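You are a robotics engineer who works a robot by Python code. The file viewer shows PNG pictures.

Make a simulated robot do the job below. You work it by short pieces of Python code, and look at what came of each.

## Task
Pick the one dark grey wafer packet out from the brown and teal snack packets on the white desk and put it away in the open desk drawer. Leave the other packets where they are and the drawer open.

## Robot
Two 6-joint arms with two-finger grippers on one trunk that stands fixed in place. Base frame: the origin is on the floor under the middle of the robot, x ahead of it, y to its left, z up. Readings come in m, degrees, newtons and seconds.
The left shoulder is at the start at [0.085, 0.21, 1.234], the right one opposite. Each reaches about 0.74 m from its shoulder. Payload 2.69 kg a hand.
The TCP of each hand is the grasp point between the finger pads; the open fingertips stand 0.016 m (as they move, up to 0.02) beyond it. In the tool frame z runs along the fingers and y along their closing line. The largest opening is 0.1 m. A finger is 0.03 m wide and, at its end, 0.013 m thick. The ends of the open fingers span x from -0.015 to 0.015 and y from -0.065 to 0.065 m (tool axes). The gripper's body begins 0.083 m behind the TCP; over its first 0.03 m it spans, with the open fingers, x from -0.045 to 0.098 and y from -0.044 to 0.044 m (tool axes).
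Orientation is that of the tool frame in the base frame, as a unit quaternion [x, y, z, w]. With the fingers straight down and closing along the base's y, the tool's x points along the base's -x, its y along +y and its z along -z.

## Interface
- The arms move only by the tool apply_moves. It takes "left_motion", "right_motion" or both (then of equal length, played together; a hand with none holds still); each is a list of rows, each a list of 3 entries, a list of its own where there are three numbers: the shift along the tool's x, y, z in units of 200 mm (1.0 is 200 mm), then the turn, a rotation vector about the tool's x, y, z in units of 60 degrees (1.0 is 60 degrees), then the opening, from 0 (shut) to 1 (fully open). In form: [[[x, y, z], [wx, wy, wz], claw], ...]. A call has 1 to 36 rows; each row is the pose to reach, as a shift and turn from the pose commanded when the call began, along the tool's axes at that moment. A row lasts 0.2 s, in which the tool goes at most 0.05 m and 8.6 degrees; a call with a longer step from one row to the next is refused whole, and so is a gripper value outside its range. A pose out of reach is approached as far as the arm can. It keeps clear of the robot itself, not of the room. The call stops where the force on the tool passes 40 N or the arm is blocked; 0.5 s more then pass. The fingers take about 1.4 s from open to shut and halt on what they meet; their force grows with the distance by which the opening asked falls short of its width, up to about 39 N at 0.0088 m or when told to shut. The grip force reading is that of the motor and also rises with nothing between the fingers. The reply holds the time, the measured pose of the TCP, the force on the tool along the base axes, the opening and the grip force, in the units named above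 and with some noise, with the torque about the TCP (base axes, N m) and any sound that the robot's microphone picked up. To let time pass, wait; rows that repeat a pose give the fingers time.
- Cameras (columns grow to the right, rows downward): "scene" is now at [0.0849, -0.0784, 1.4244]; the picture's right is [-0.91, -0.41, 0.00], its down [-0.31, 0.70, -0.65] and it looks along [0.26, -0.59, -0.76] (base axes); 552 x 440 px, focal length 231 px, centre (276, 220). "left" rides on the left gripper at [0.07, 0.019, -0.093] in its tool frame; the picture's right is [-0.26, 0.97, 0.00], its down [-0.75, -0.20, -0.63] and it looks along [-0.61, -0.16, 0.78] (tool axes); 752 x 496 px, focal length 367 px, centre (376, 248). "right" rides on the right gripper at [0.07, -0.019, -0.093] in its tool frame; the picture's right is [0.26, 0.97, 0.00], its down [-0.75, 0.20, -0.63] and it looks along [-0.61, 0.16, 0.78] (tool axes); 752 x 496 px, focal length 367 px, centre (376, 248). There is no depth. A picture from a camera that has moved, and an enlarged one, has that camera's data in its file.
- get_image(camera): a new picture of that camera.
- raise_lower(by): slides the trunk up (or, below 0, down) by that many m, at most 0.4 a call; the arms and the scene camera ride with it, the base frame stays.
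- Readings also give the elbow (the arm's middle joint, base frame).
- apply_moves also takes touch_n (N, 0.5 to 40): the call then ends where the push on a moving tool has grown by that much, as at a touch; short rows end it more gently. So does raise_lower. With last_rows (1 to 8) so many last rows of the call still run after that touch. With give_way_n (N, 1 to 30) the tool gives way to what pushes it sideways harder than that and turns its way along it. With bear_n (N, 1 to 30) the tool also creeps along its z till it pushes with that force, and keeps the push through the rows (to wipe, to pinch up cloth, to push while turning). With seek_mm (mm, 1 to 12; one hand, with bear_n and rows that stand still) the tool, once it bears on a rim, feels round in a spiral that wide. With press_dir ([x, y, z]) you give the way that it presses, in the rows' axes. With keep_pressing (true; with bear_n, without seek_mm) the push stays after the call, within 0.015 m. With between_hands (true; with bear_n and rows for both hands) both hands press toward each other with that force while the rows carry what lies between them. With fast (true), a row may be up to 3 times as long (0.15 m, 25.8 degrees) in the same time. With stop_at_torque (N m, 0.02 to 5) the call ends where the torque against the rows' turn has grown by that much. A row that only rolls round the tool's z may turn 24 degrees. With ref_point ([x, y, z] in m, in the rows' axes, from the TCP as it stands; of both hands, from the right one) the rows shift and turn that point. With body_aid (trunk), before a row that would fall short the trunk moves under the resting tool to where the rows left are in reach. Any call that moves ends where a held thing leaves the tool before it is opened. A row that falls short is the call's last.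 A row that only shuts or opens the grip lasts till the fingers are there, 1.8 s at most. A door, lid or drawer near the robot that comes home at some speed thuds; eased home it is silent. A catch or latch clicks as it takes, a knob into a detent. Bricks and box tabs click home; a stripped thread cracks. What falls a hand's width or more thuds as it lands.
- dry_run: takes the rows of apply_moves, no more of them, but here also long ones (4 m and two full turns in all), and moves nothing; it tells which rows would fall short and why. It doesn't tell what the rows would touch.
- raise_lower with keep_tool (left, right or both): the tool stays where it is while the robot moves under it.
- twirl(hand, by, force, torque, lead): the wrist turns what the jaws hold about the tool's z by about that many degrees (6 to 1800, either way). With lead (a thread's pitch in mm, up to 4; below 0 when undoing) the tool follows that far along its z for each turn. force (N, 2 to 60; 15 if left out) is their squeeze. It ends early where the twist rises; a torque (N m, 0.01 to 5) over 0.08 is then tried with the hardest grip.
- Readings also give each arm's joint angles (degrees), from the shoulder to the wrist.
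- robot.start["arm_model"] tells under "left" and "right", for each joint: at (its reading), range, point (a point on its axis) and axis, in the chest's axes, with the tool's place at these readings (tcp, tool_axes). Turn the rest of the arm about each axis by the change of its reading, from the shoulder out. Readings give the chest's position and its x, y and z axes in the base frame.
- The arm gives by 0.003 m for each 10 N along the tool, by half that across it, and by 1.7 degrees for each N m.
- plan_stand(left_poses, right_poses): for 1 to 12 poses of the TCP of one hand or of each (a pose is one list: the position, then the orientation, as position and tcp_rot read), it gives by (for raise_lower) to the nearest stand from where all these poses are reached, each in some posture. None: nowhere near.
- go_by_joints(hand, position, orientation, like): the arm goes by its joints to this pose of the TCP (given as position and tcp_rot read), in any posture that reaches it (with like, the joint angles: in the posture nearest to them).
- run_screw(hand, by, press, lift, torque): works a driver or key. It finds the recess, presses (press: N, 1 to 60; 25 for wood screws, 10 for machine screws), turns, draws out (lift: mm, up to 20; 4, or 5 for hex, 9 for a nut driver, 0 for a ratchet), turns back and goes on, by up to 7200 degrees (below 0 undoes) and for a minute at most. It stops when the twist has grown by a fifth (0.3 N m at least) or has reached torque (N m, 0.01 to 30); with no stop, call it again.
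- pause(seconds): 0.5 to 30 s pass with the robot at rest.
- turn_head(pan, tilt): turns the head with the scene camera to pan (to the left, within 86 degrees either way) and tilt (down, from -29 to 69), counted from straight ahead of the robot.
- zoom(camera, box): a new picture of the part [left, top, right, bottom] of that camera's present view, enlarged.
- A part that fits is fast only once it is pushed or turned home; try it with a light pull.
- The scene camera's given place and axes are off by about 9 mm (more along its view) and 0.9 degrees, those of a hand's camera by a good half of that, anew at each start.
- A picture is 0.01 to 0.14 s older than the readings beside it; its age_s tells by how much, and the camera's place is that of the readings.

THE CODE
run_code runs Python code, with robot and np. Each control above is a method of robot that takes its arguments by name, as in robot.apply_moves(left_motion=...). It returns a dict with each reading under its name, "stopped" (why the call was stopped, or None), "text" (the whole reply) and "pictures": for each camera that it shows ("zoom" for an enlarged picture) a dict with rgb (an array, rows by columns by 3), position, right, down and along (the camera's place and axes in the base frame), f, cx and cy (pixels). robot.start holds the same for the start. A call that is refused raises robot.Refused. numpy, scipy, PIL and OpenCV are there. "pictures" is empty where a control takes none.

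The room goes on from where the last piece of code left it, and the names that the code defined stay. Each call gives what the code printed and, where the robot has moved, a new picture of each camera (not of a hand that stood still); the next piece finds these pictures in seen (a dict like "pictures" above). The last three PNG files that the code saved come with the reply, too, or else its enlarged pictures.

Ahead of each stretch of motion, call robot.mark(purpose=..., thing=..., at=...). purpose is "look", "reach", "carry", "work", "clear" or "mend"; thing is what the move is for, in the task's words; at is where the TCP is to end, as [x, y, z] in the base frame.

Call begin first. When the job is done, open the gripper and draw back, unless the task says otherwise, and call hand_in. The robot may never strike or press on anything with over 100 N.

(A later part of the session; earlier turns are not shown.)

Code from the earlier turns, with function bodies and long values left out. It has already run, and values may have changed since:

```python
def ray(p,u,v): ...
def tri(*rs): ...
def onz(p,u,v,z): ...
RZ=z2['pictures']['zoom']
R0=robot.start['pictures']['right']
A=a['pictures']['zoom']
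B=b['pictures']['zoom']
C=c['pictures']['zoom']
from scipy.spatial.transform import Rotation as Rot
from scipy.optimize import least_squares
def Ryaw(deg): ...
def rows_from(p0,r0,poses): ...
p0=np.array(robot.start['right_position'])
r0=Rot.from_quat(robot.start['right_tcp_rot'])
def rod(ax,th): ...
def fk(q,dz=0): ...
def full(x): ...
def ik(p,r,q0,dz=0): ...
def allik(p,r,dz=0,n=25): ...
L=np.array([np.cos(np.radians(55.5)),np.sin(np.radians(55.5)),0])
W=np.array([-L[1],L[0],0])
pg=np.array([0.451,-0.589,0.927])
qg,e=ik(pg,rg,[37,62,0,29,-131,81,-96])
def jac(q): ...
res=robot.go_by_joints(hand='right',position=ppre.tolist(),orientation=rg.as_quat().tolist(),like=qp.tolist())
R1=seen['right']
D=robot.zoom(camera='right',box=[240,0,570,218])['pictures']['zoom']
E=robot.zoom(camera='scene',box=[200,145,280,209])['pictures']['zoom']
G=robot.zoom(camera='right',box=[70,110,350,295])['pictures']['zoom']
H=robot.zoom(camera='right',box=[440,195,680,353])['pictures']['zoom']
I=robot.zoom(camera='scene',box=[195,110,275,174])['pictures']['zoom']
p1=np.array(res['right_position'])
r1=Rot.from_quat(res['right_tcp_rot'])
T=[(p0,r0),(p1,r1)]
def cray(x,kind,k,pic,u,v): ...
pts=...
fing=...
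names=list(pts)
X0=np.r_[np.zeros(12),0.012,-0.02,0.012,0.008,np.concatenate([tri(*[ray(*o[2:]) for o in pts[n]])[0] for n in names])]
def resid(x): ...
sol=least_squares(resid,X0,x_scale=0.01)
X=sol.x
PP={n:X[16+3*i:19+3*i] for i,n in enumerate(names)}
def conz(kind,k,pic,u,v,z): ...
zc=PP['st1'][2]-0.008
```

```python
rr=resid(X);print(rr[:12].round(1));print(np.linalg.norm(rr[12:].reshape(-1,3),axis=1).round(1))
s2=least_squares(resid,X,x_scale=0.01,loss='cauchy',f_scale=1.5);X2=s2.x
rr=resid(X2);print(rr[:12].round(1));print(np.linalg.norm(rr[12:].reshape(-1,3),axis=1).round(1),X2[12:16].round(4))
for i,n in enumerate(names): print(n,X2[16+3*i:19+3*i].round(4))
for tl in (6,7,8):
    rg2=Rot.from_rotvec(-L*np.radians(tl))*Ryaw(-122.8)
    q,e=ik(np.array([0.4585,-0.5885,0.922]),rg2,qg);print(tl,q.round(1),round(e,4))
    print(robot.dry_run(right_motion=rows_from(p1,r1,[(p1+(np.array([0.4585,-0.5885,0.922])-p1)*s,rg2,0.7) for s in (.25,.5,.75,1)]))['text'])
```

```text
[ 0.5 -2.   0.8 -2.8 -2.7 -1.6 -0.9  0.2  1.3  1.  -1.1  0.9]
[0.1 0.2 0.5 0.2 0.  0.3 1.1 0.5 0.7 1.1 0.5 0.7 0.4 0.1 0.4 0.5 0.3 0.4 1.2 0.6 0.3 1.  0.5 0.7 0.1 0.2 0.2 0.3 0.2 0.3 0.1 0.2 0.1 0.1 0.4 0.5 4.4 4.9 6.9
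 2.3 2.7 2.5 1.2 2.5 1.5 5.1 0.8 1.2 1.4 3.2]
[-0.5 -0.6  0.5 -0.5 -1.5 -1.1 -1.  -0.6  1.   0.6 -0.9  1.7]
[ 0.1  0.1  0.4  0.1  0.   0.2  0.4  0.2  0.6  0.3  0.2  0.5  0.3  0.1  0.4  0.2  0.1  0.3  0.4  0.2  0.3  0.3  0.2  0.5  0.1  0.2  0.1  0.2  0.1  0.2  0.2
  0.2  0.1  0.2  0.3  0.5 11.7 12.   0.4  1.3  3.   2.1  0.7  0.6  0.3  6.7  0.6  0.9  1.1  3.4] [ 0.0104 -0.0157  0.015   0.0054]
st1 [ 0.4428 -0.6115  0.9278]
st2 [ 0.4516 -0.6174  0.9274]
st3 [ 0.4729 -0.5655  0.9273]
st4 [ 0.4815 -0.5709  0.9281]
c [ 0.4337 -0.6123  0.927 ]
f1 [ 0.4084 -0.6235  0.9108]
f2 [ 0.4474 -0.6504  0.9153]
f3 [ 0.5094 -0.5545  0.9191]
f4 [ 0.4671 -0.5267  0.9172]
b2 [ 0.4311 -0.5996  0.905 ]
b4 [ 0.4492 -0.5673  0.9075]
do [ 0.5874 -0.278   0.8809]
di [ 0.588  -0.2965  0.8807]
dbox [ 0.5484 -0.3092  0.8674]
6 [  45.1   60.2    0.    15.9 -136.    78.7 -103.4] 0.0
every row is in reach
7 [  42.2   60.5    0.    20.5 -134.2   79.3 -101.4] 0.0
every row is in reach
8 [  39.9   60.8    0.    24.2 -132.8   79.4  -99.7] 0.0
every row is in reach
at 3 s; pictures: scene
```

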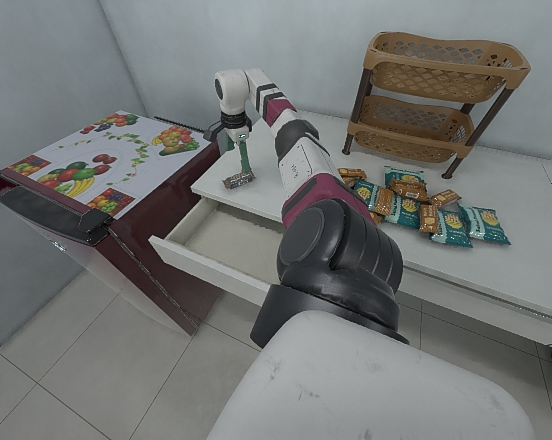

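```python
from scipy.spatial.transform import Slerp
X=X2
def ease(s): return s*s*(3-2*s)
rg=Rot.from_rotvec(-L*np.radians(6))*Ryaw(-123)
pg=np.array([0.4575,-0.588,0.9265])
sl=Slerp([0,1],Rot.concatenate([r1,rg]))
poses=[]
n=7
for i in range(1,n+1):
    s=ease(i/n);sx=ease(min(1,1.4*i/n))
    p=np.r_[p1[:2]+(pg[:2]-p1[:2])*(0.5*s+0.5*sx),p1[2]+(pg[2]-p1[2])*s]
    poses.append((p,sl(sx),1-0.32*min(1,i/5)))
poses.append((pg,rg,0.38))
robot.mark(purpose='reach',thing='dark grey wafer packet',at=pg.tolist())
res=robot.apply_moves(right_motion=rows_from(p1,r1,poses))
print(res['text'])
```

```text
clock: 5.5
left_position: [0.5627, 0.2101, 0.9419]
left_tcp_rot: [-0.001, 1.0, 0.0, 0.0]
left_ft_force: [0.5, -0.3, -0.3]
left_torque: [-0.01, -0.02, 0.0]
left_grip_width: 0.1
left_grip_force: 0.2
left_joint angles: [53.0, 6.7, 0.0, 63.5, 11.7, -114.0, 13.4]
left_elbow: [0.3281, 0.2036, 1.0774]
right_position: [0.4564, -0.5864, 0.9268]
right_tcp_rot: [0.877, 0.477, 0.023, 0.047]
right_ft_force: [-0.2, 0.3, 0.3]
right_torque: [0.01, 0.0, 0.0]
right_grip_width: 0.038
right_grip_force: 1.1
right_joint angles: [42.5, 60.9, 0.0, 21.4, -134.6, 81.2, -100.8]
right_elbow: [0.2444, -0.4416, 1.1609]
right joints allow a turn about the tool's z of: [270.0, -70.0]
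trunk travel left (down, up): [-0.785, 0.155]
chest position: [0.0002, 0.0004, 1.2271]
chest axes: [[1.0, 0.0, -0.0002], [0.0, 1.0, 0.0002], [0.0002, -0.0002, 1.0]]
head pan, tilt: [-66.1, 49.7]
at 6 s; pictures: scene, right
```

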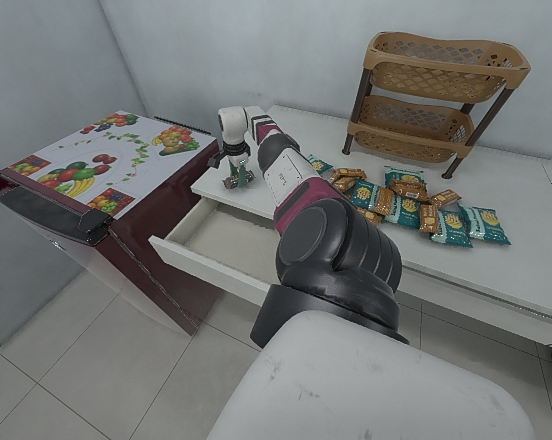

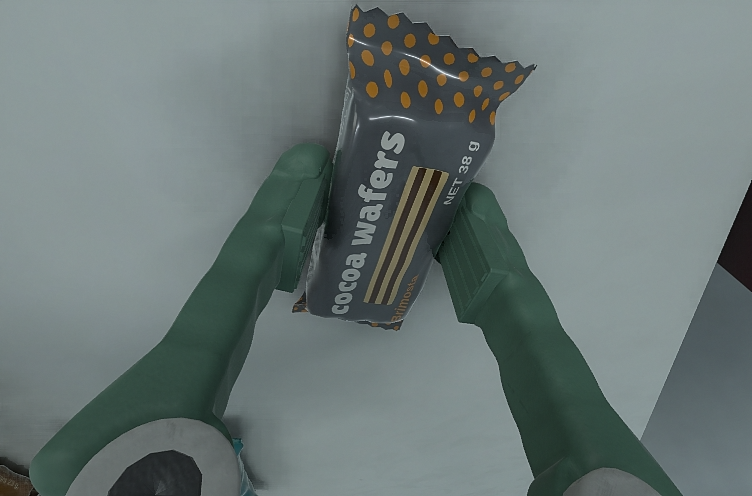

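```python
res=robot.apply_moves(right_motion=[[[0,0,0],[0,0,0],0.34]])
print({k:res[k] for k in res if k.startswith('right') or k=='stopped'})
J=robot.zoom(camera='scene',box=[200,145,280,209])['pictures']['zoom']
K=robot.zoom(camera='right',box=[220,120,560,344])['pictures']['zoom']
```

```text
{'stopped': None, 'right_position': [0.4566, -0.5866, 0.9266], 'right_tcp_rot': [0.877, 0.477, 0.024, 0.047], 'right_ft_force': [-0.7, -0.3, 0.3], 'right_mean force': [0.06, 0.09, 0.11], 'right_torque': [0.0, 0.02, -0.01], 'right_grip_width': 0.0345, 'right_grip_force': 2.2, 'right_joint angles': [42.7, 60.9, 0.0, 21.0, -134.7, 81.1, -101.0], 'right_elbow': [0.2444, -0.4416, 1.1609], "right joints allow a turn about the tool's z of": [270.0, -70.0]}
at 6 s; pictures: scene, right, 028_zoom.png, 029_zoom.png
```

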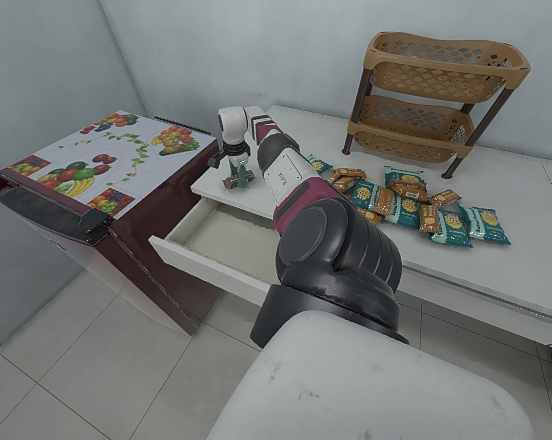

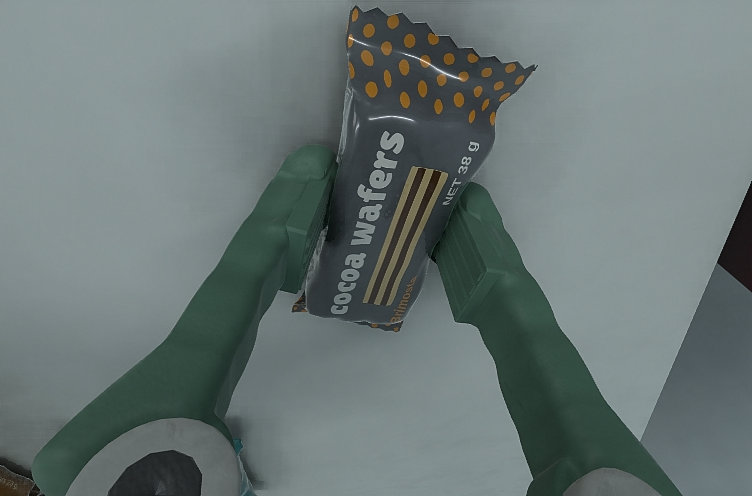

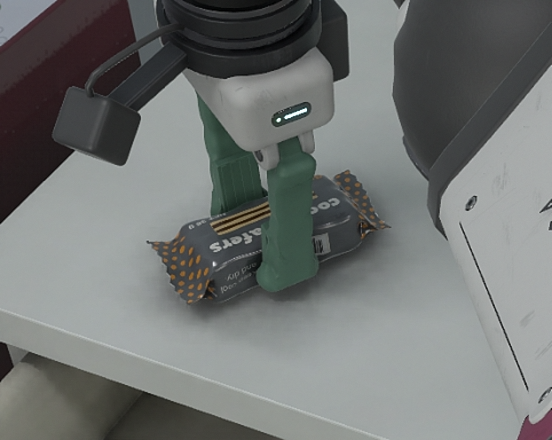

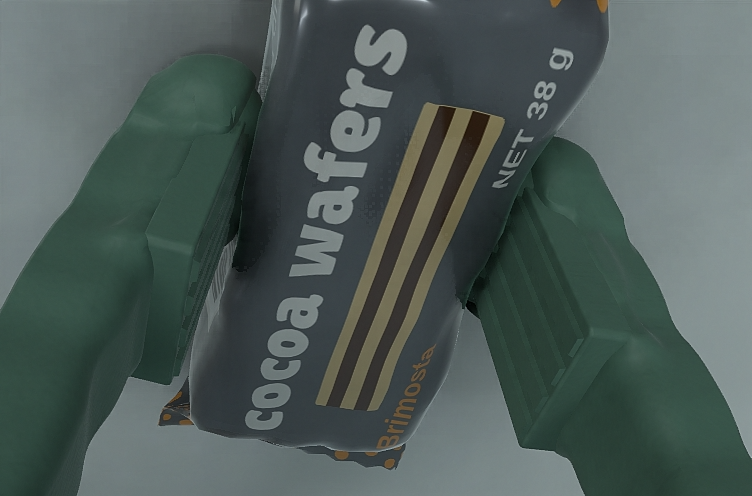

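```python
rp=Rot.from_rotvec([-np.radians(5),0,0])*Ryaw(-180)
print(rp.apply([0,0,1]),rp.inv().apply([0,0,-1]),rg.inv().apply([0,0,-1]))
pover=np.array([0.39,-0.407,0.94]);pplace=np.array([0.39,-0.405,0.815])
def bez(P,s):
    P=[np.array(p,float) for p in P]
    while len(P)>1: P=[a+(b-a)*s for a,b in zip(P[:-1],P[1:])]
    return P[0]
ctrl=[pg,pg+[-0.005,0.005,0.085],pover+[0,-0.01,0.08],pover]
sl=Slerp([0,1],Rot.concatenate([rg,rp]))
n=13;carry=[(pg,rg,0.29)];q=np.array(res['right_joint angles'])
for i in range(1,n+1):
    s=0.6*ease(i/n)+0.4*i/n
    carry.append((bez(ctrl,s),sl(ease(np.clip((i-1)/(n-1.5),0,1))),0.29))
    q,e=ik(carry[-1][0],carry[-1][1],q);print(carry[-1][0].round(3),q.round(0),round(e,4))
down=[(pover+(pplace-[0,0,0.02]-pover)*s,rp,0.29) for s in np.linspace(0,1,6)[1:]]
q,e=ik(down[-1][0],rp,q);print(q.round(0),e,[p.round(3) for p in fk(q)[2][3:]])
print(robot.dry_run(right_motion=rows_from(pg,rg,carry+down))['text'])
```

```text
[ 0.         -0.08715574 -0.9961947 ] [ 0.         -0.08715574  0.9961947 ] [ 0.00273624 -0.10449264  0.9945219 ]
[ 0.457 -0.587  0.937] [  42.   62.    0.   23. -134.   83. -100.] 0.0
[ 0.454 -0.582  0.95 ] [  40.   63.    0.   30. -132.   87.  -95.] 0.0
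[ 0.45  -0.573  0.964] [  37.   64.    0.   38. -130.   91.  -87.] 0.0
[ 0.444 -0.557  0.977] [  33.   66.    0.   48. -127.   95.  -76.] 0.0
[ 0.436 -0.537  0.987] [  29.   67.    0.   57. -124.   98.  -64.] 0.0
[ 0.427 -0.512  0.994] [  26.   68.    0.   66. -122.  101.  -49.] 0.0
[ 0.417 -0.486  0.995] [  24.   68.    0.   75. -120.  104.  -35.] 0.0
[ 0.408 -0.462  0.992] [  22.   67.    0.   82. -119.  106.  -22.] 0.0
[ 0.4   -0.441  0.985] [  21.   66.    0.   87. -120.  107.  -11.] 0.0
[ 0.395 -0.425  0.974] [  20.   63.    0.   90. -121.  109.   -3.] 0.0
[ 0.392 -0.414  0.961] [  19.   61.    0.   92. -123.  109.    3.] 0.0
[ 0.39  -0.409  0.949] [  18.   59.    0.   92. -124.  109.    6.] 0.0
[ 0.39  -0.407  0.94 ] [  17.   58.    0.   92. -126.  108.    6.] 0.0
[  11.   42.    0.   76. -144.   90.   -6.] 2.1927989013310587e-15 [array([ 0.152, -0.401,  1.023]), array([ 0.225, -0.427,  1.003]), array([ 0.39 , -0.387,  0.999]), array([ 0.39 , -0.392,  0.944])]
every row is in reach
at 6 s; pictures: scene
```

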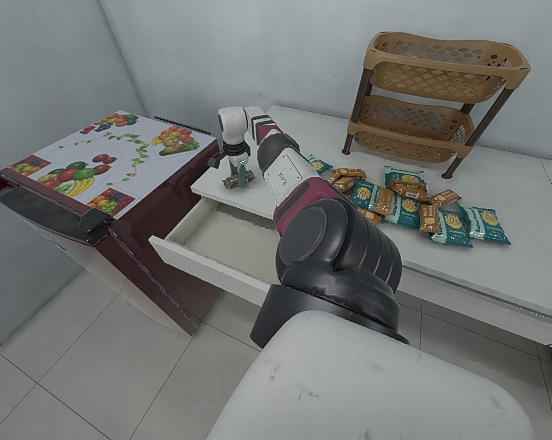

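```python
def show(res): print({k:res[k] for k in res if k.startswith('right') or k in('stopped','clock') or 'sound' in k})
res=robot.apply_moves(right_motion=[[[0,0,0],[0,0,0],0.29]]);show(res)
if res['right_grip_force']>3.2:
    robot.mark(purpose='carry',thing='dark grey wafer packet',at=pplace.tolist())
    res=robot.apply_moves(right_motion=rows_from(pg,rg,carry[1:]));print(res['text'])
```

```text
{'stopped': None, 'clock': 7.1, 'right_position': [0.4578, -0.5875, 0.9269], 'right_tcp_rot': [0.877, 0.477, 0.024, 0.047], 'right_ft_force': [0.1, 0.4, 0.2], 'right_mean force': [0.02, 0.27, 0.19], 'right_torque': [-0.04, 0.01, -0.02], 'right_grip_width': 0.0295, 'right_grip_force': 4.6, 'right_joint angles': [42.9, 60.8, 0.0, 20.7, -134.8, 81.0, -101.1], 'right_elbow': [0.2444, -0.4377, 1.1626], "right joints allow a turn about the tool's z of": [270.0, -70.0]}
clock: 10.2
left_position: [0.5628, 0.21, 0.9418]
left_tcp_rot: [-0.001, 1.0, 0.0, 0.0]
left_ft_force: [0.6, -0.3, -0.5]
left_torque: [-0.01, -0.02, 0.02]
left_grip_width: 0.1
left_grip_force: 0.2
left_joint angles: [53.0, 6.6, 0.0, 63.5, 11.7, -114.0, 13.4]
left_elbow: [0.3281, 0.2036, 1.0774]
right_position: [0.3906, -0.4068, 0.9385]
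right_tcp_rot: [0.999, 0.0, -0.001, 0.044]
right_ft_force: [0.3, -0.1, 0.6]
right_torque: [-0.01, 0.0, 0.02]
right_grip_width: 0.0291
right_grip_force: 1.3
right_joint angles: [17.1, 57.9, 0.0, 92.2, -126.0, 108.2, 5.6]
right_elbow: [0.1663, -0.4517, 1.0933]
right joints allow a turn about the tool's z of: [160.0, -170.0]
trunk travel left (down, up): [-0.785, 0.155]
chest position: [0.0003, 0.0004, 1.2271]
chest axes: [[1.0, 0.0, -0.0002], [0.0, 1.0, 0.0002], [0.0002, -0.0002, 1.0]]
head pan, tilt: [-66.1, 49.7]
at 10 s; pictures: scene, right
```

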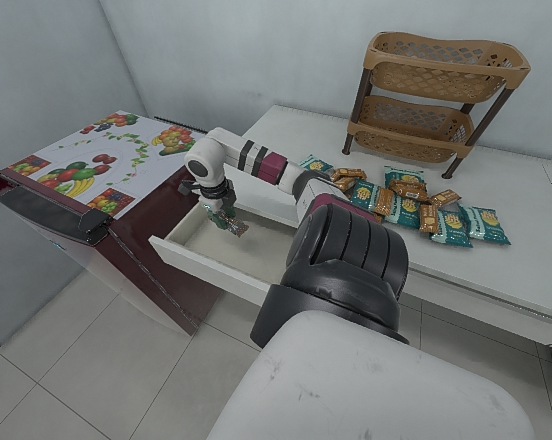

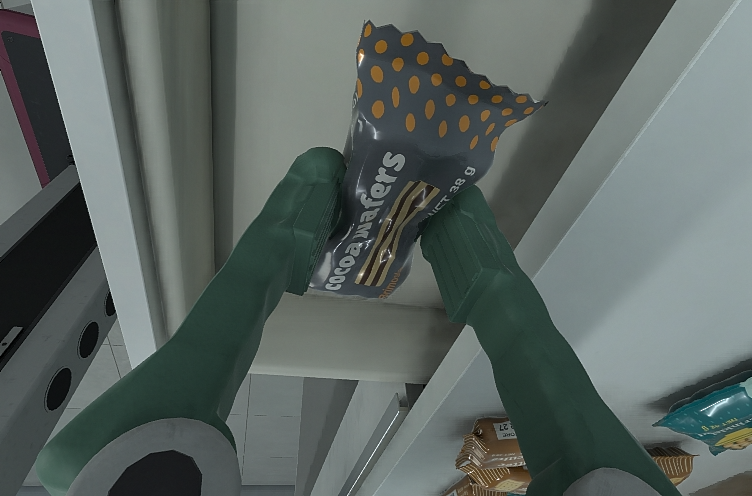

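```python
p2=np.array(res['right_position']);r2=Rot.from_quat(res['right_tcp_rot']);T.append((p2,r2));R2=seen['right']
N=robot.zoom(camera='scene',box=[185,180,275,252])['pictures']['zoom']
O=robot.zoom(camera='right',box=[180,0,650,310])['pictures']['zoom']
for z in (0.77,0.78,0.79,0.8,0.81,0.82):
    print(z,conz('h',2,R2,212,10,z),conz('h',2,R2,215,265,z),conz('h',2,R2,440,308,z),'|',conz('h',0,B,250,168,z),conz('h',0,B,520,223,z),conz('s',0,C,246,343,z))
print(conz('h',2,R2,83,0,0.881),conz('h',2,R2,157,345,0.881),conz('h',2,R2,740,0,0.901),conz('h',2,R2,380,490,0.901))
```

```text
0.77 [ 0.4062 -0.3161  0.77  ] [ 0.1981 -0.3168  0.77  ] [ 0.176  -0.5538  0.77  ] | [ 0.5608 -0.4694  0.77  ] [ 0.5588 -0.3125  0.77  ] [ 0.5605 -0.3523  0.77  ]
0.78 [ 0.4082 -0.3184  0.78  ] [ 0.2081 -0.3192  0.78  ] [ 0.1869 -0.547   0.78  ] | [ 0.5533 -0.4664  0.78  ] [ 0.5513 -0.3126  0.78  ] [ 0.5532 -0.3482  0.78  ]
0.79 [ 0.4103 -0.3208  0.79  ] [ 0.2182 -0.3215  0.79  ] [ 0.1978 -0.5403  0.79  ] | [ 0.5457 -0.4635  0.79  ] [ 0.5437 -0.3127  0.79  ] [ 0.5459 -0.3441  0.79  ]
0.8 [ 0.4124 -0.3232  0.8   ] [ 0.2282 -0.3239  0.8   ] [ 0.2087 -0.5336  0.8   ] | [ 0.5381 -0.4605  0.8   ] [ 0.5362 -0.3128  0.8   ] [ 0.5387 -0.34    0.8   ]
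0.81 [ 0.4144 -0.3256  0.81  ] [ 0.2383 -0.3262  0.81  ] [ 0.2196 -0.5268  0.81  ] | [ 0.5305 -0.4576  0.81  ] [ 0.5286 -0.3129  0.81  ] [ 0.5314 -0.336   0.81  ]
0.82 [ 0.4165 -0.328   0.82  ] [ 0.2484 -0.3286  0.82  ] [ 0.2305 -0.5201  0.82  ] | [ 0.5229 -0.4547  0.82  ] [ 0.5211 -0.313   0.82  ] [ 0.5241 -0.3319  0.82  ]
[ 0.4216 -0.3035  0.881 ] [ 0.2309 -0.3075  0.881 ] [ 0.4773 -0.5049  0.901 ] [ 0.019  -0.5154  0.901 ]
at 10 s; pictures: 036_zoom.png, 037_zoom.png
```

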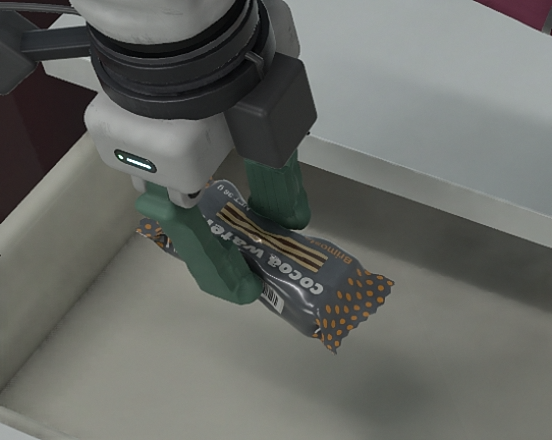

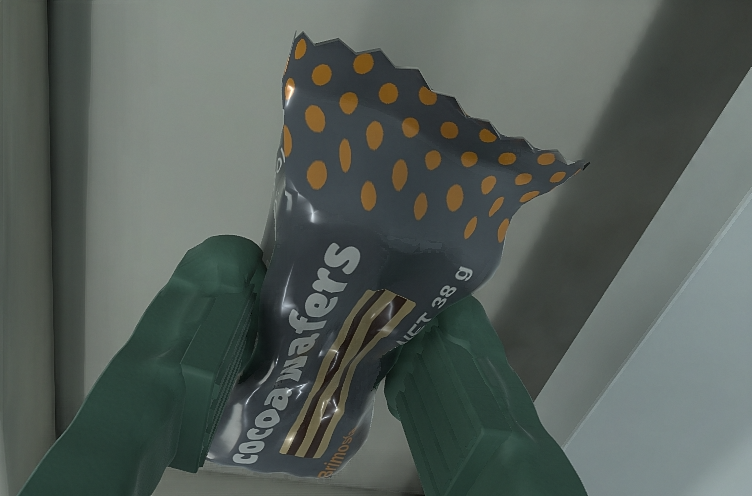

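```python
def ctri(*obs): return tri(*[cray(X,*o) for o in obs])
print('st1',ctri(('h',2,O,279,453),('s',2,N,316,273)))
print('st2',ctri(('h',2,O,322,458),('s',2,N,327,258)))
print('st3',ctri(('h',2,O,365,289),('s',2,N,216,213)))
print('st4',ctri(('h',2,O,416,301),('s',2,N,227,200)))
print('f4',ctri(('h',2,O,297,31),('s',2,N,136,232)))
for z in (0.76,0.77,0.78,0.79,0.8):
    print(z,conz('s',2,N,0,393,z),conz('s',2,N,110,265,z),conz('h',0,R0,174,10,z),conz('h',0,R0,181,110,z),conz('h',2,R2,613,0,z),conz('s',2,N,500,300,z))
```

```text
st1 (array([ 0.3564, -0.4059,  0.927 ]), [0.0009, 0.0009])
st2 (array([ 0.3567, -0.4167,  0.9267]), [0.0015, 0.0015])
st3 (array([ 0.4115, -0.4093,  0.9382]), [0.0001, 0.0001])
st4 (array([ 0.4114, -0.4189,  0.9383]), [0.0005, 0.0005])
f4 (array([ 0.4456, -0.3891,  0.9292]), [0.0009, 0.0009])
0.76 [ 0.5674 -0.3606  0.76  ] [ 0.5674 -0.4648  0.76  ] [ 0.2922 -0.5371  0.76  ] [ 0.4161 -0.5365  0.76  ] [ 0.4738 -0.5574  0.76  ] [ 0.3363 -0.5397  0.76  ]
0.77 [ 0.5602 -0.3564  0.77  ] [ 0.5601 -0.4591  0.77  ] [ 0.2899 -0.533   0.77  ] [ 0.4114 -0.5324  0.77  ] [ 0.4733 -0.5507  0.77  ] [ 0.3325 -0.5328  0.77  ]
0.78 [ 0.5529 -0.3523  0.78  ] [ 0.5528 -0.4534  0.78  ] [ 0.2876 -0.5288  0.78  ] [ 0.4067 -0.5282  0.78  ] [ 0.4728 -0.5441  0.78  ] [ 0.3286 -0.526   0.78  ]
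0.79 [ 0.5456 -0.3481  0.79  ] [ 0.5455 -0.4477  0.79  ] [ 0.2852 -0.5246  0.79  ] [ 0.4021 -0.524   0.79  ] [ 0.4723 -0.5375  0.79  ] [ 0.3248 -0.5192  0.79  ]
0.8 [ 0.5383 -0.344   0.8   ] [ 0.5383 -0.442   0.8   ] [ 0.2829 -0.5204  0.8   ] [ 0.3974 -0.5199  0.8   ] [ 0.4717 -0.5309  0.8   ] [ 0.321  -0.5124  0.8   ]
at 10 s; pictures: none, as the robot has not moved
```

```python
robot.mark(purpose='carry',thing='dark grey wafer packet',at=[0.39,-0.407,0.812])
pa=np.array([0.39,-0.407,0.848])
poses=[(pover+(pa-pover)*s,rp,0.29) for s in (0.12,0.36,0.64,0.87,1)]
res=robot.apply_moves(right_motion=rows_from(pover,rp,poses));show(res)
if res['stopped'] is None:
    pb=np.array([0.39,-0.407,0.806])
    poses=[(pa+(pb-pa)*s,rp,0.29) for s in np.linspace(0,1,10)[1:]]
    res=robot.apply_moves(right_motion=rows_from(pa,rp,poses),touch_n=1.5);print(res['text'])
N2=robot.zoom(camera='scene',box=[175,185,295,281])['pictures']['zoom']
```

```text
{'stopped': None, 'clock': 11.8, 'right_position': [0.3935, -0.4063, 0.8485], 'right_tcp_rot': [0.999, 0.001, -0.001, 0.043], 'right_ft_force': [-0.2, 0.0, 0.8], 'right_torque': [0.02, 0.0, 0.01], 'right_grip_width': 0.0291, 'right_grip_force': 1.7, 'right_joint angles': [12.8, 47.4, 0.0, 83.4, -138.1, 97.7, -1.9], 'right_elbow': [0.1562, -0.4178, 1.0443], "right joints allow a turn about the tool's z of": [170.0, -170.0]}
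clock: 13.9
left_position: [0.5627, 0.2101, 0.9418]
left_tcp_rot: [-0.001, 1.0, 0.0, 0.0]
left_ft_force: [0.5, 0.8, 0.0]
left_torque: [0.0, 0.02, -0.02]
left_grip_width: 0.1
left_grip_force: 0.1
left_joint angles: [53.0, 6.7, 0.0, 63.5, 11.7, -114.0, 13.4]
left_elbow: [0.3281, 0.2036, 1.0774]
right_position: [0.3903, -0.4069, 0.8064]
right_tcp_rot: [0.999, 0.001, -0.001, 0.044]
right_ft_force: [0.1, 0.0, 0.4]
right_torque: [-0.03, 0.05, -0.02]
right_grip_width: 0.0291
right_grip_force: 0.6
right_joint angles: [11.5, 43.3, 0.0, 77.7, -142.3, 91.7, -5.3]
right_elbow: [0.1522, -0.4063, 1.0264]
right joints allow a turn about the tool's z of: [170.0, -160.0]
trunk travel left (down, up): [-0.785, 0.155]
chest position: [0.0003, 0.0005, 1.2271]
chest axes: [[1.0, 0.0001, -0.0003], [-0.0001, 1.0, 0.0001], [0.0003, -0.0001, 1.0]]
head pan, tilt: [-66.1, 49.7]
at 14 s; pictures: scene, right, 040_zoom.png
```

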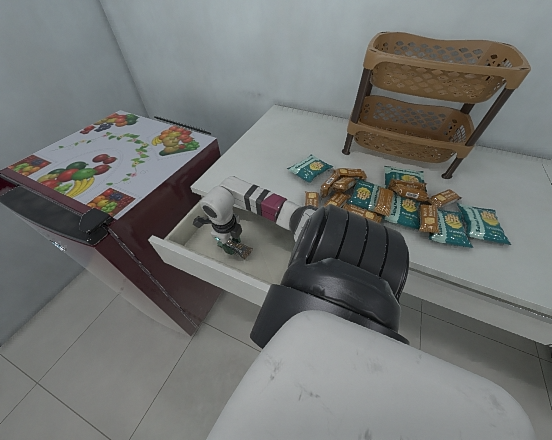

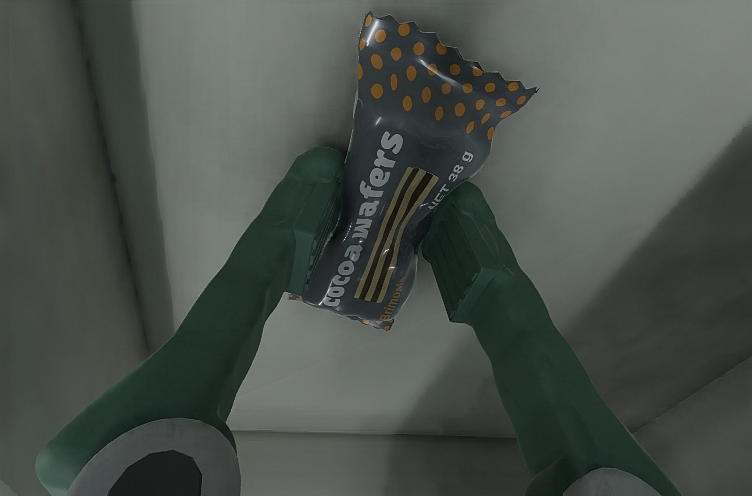

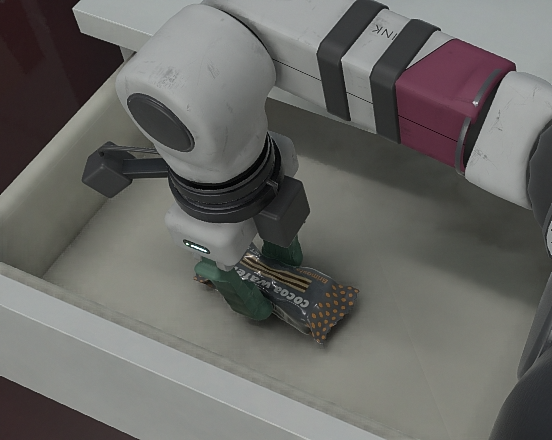

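```python
pend=np.array([0.405,-0.415,0.99])
poses=[(pb,rp,0.65)]
n=8
for i in range(1,n+1):
    s=ease(i/n)
    poses.append((np.r_[pb[:2]+(pend-pb)[:2]*s*s,pb[2]+(pend[2]-pb[2])*s],rp,0.65+0.35*np.clip((i-2)/5,0,1)))
rows=rows_from(pb,rp,poses)
t=robot.dry_run(right_motion=rows)['text'];print(t)
if 'every row is in reach' in t:
    robot.mark(purpose='clear',thing='dark grey wafer packet',at=pend.tolist())
    res=robot.apply_moves(right_motion=rows);print(res['text'])
    N3=robot.zoom(camera='scene',box=[140,175,300,303])['pictures']['zoom']
    C3=robot.zoom(camera='scene',box=[140,175,240,265])['pictures']['zoom']
    F3=robot.zoom(camera='scene',box=[275,115,525,315])['pictures']['zoom']
```

```text
every row is in reach
clock: 16.9
left_position: [0.5626, 0.2101, 0.9419]
left_tcp_rot: [-0.001, 1.0, 0.0, 0.0]
left_ft_force: [0.3, 0.1, 0.4]
left_torque: [-0.03, 0.04, 0.01]
left_grip_width: 0.1
left_grip_force: 0.1
left_joint angles: [53.0, 6.6, 0.0, 63.5, 11.7, -114.0, 13.4]
left_elbow: [0.3281, 0.2036, 1.0774]
right_position: [0.4068, -0.4132, 0.9888]
right_tcp_rot: [0.999, 0.002, -0.001, 0.042]
right_ft_force: [0.2, 0.9, -0.2]
right_torque: [-0.02, 0.04, 0.0]
right_grip_width: 0.0998
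right_grip_force: 0.1
right_joint angles: [24.3, 61.2, 0.0, 89.3, -122.8, 113.4, 4.6]
right_elbow: [0.1879, -0.4588, 1.1179]
right joints allow a turn about the tool's z of: [160.0, -170.0]
trunk travel left (down, up): [-0.785, 0.155]
chest position: [0.0001, 0.0004, 1.2271]
chest axes: [[1.0, 0.0, -0.0001], [0.0, 1.0, 0.0001], [0.0001, -0.0001, 1.0]]
head pan, tilt: [-66.1, 49.7]
at 17 s; pictures: scene, right, 044_zoom.png, 045_zoom.png, 046_zoom.png
```

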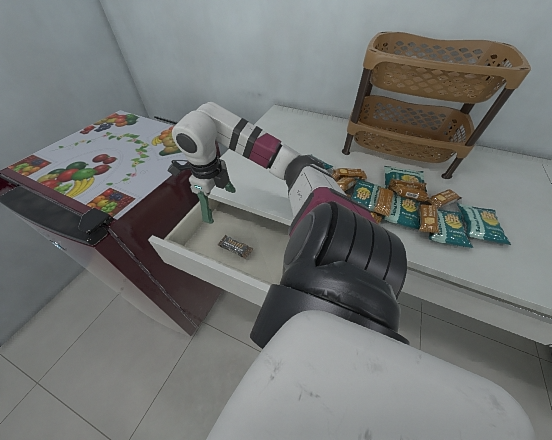

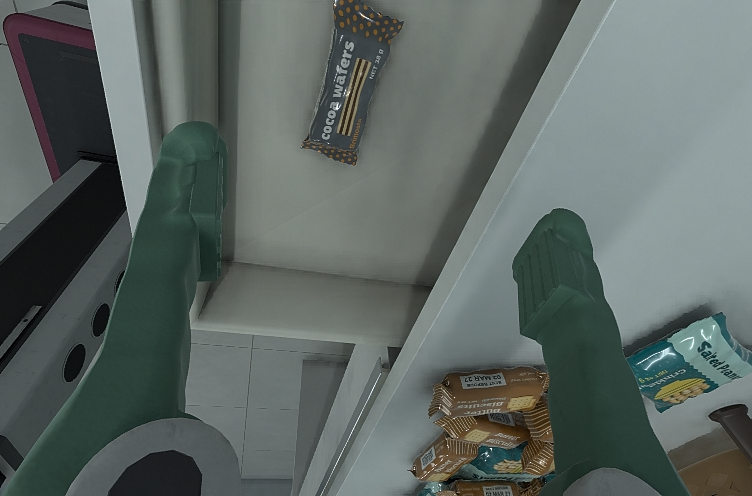

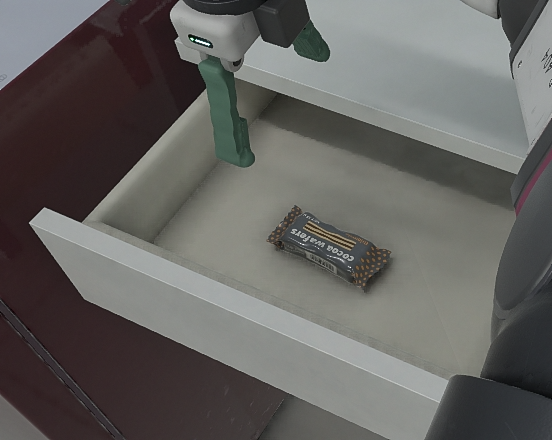

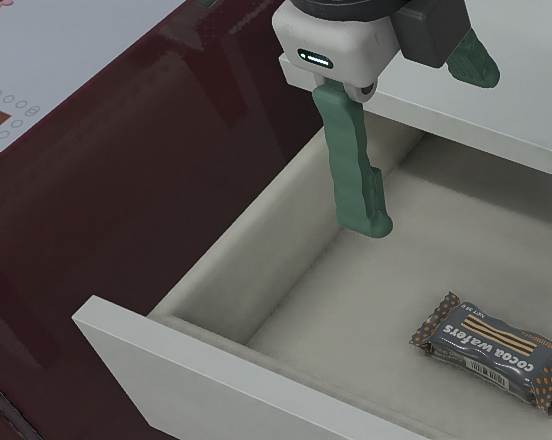

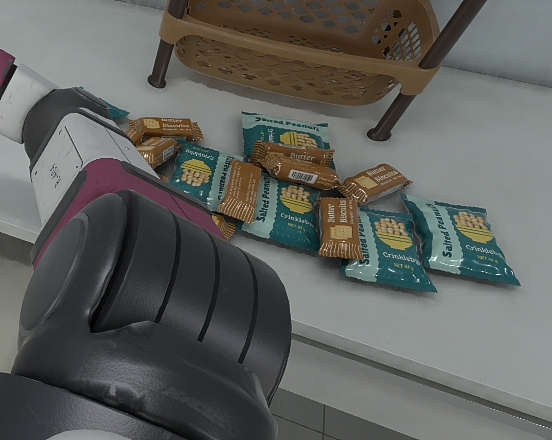

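Request:
hand_in()

```text
Handed in.
```

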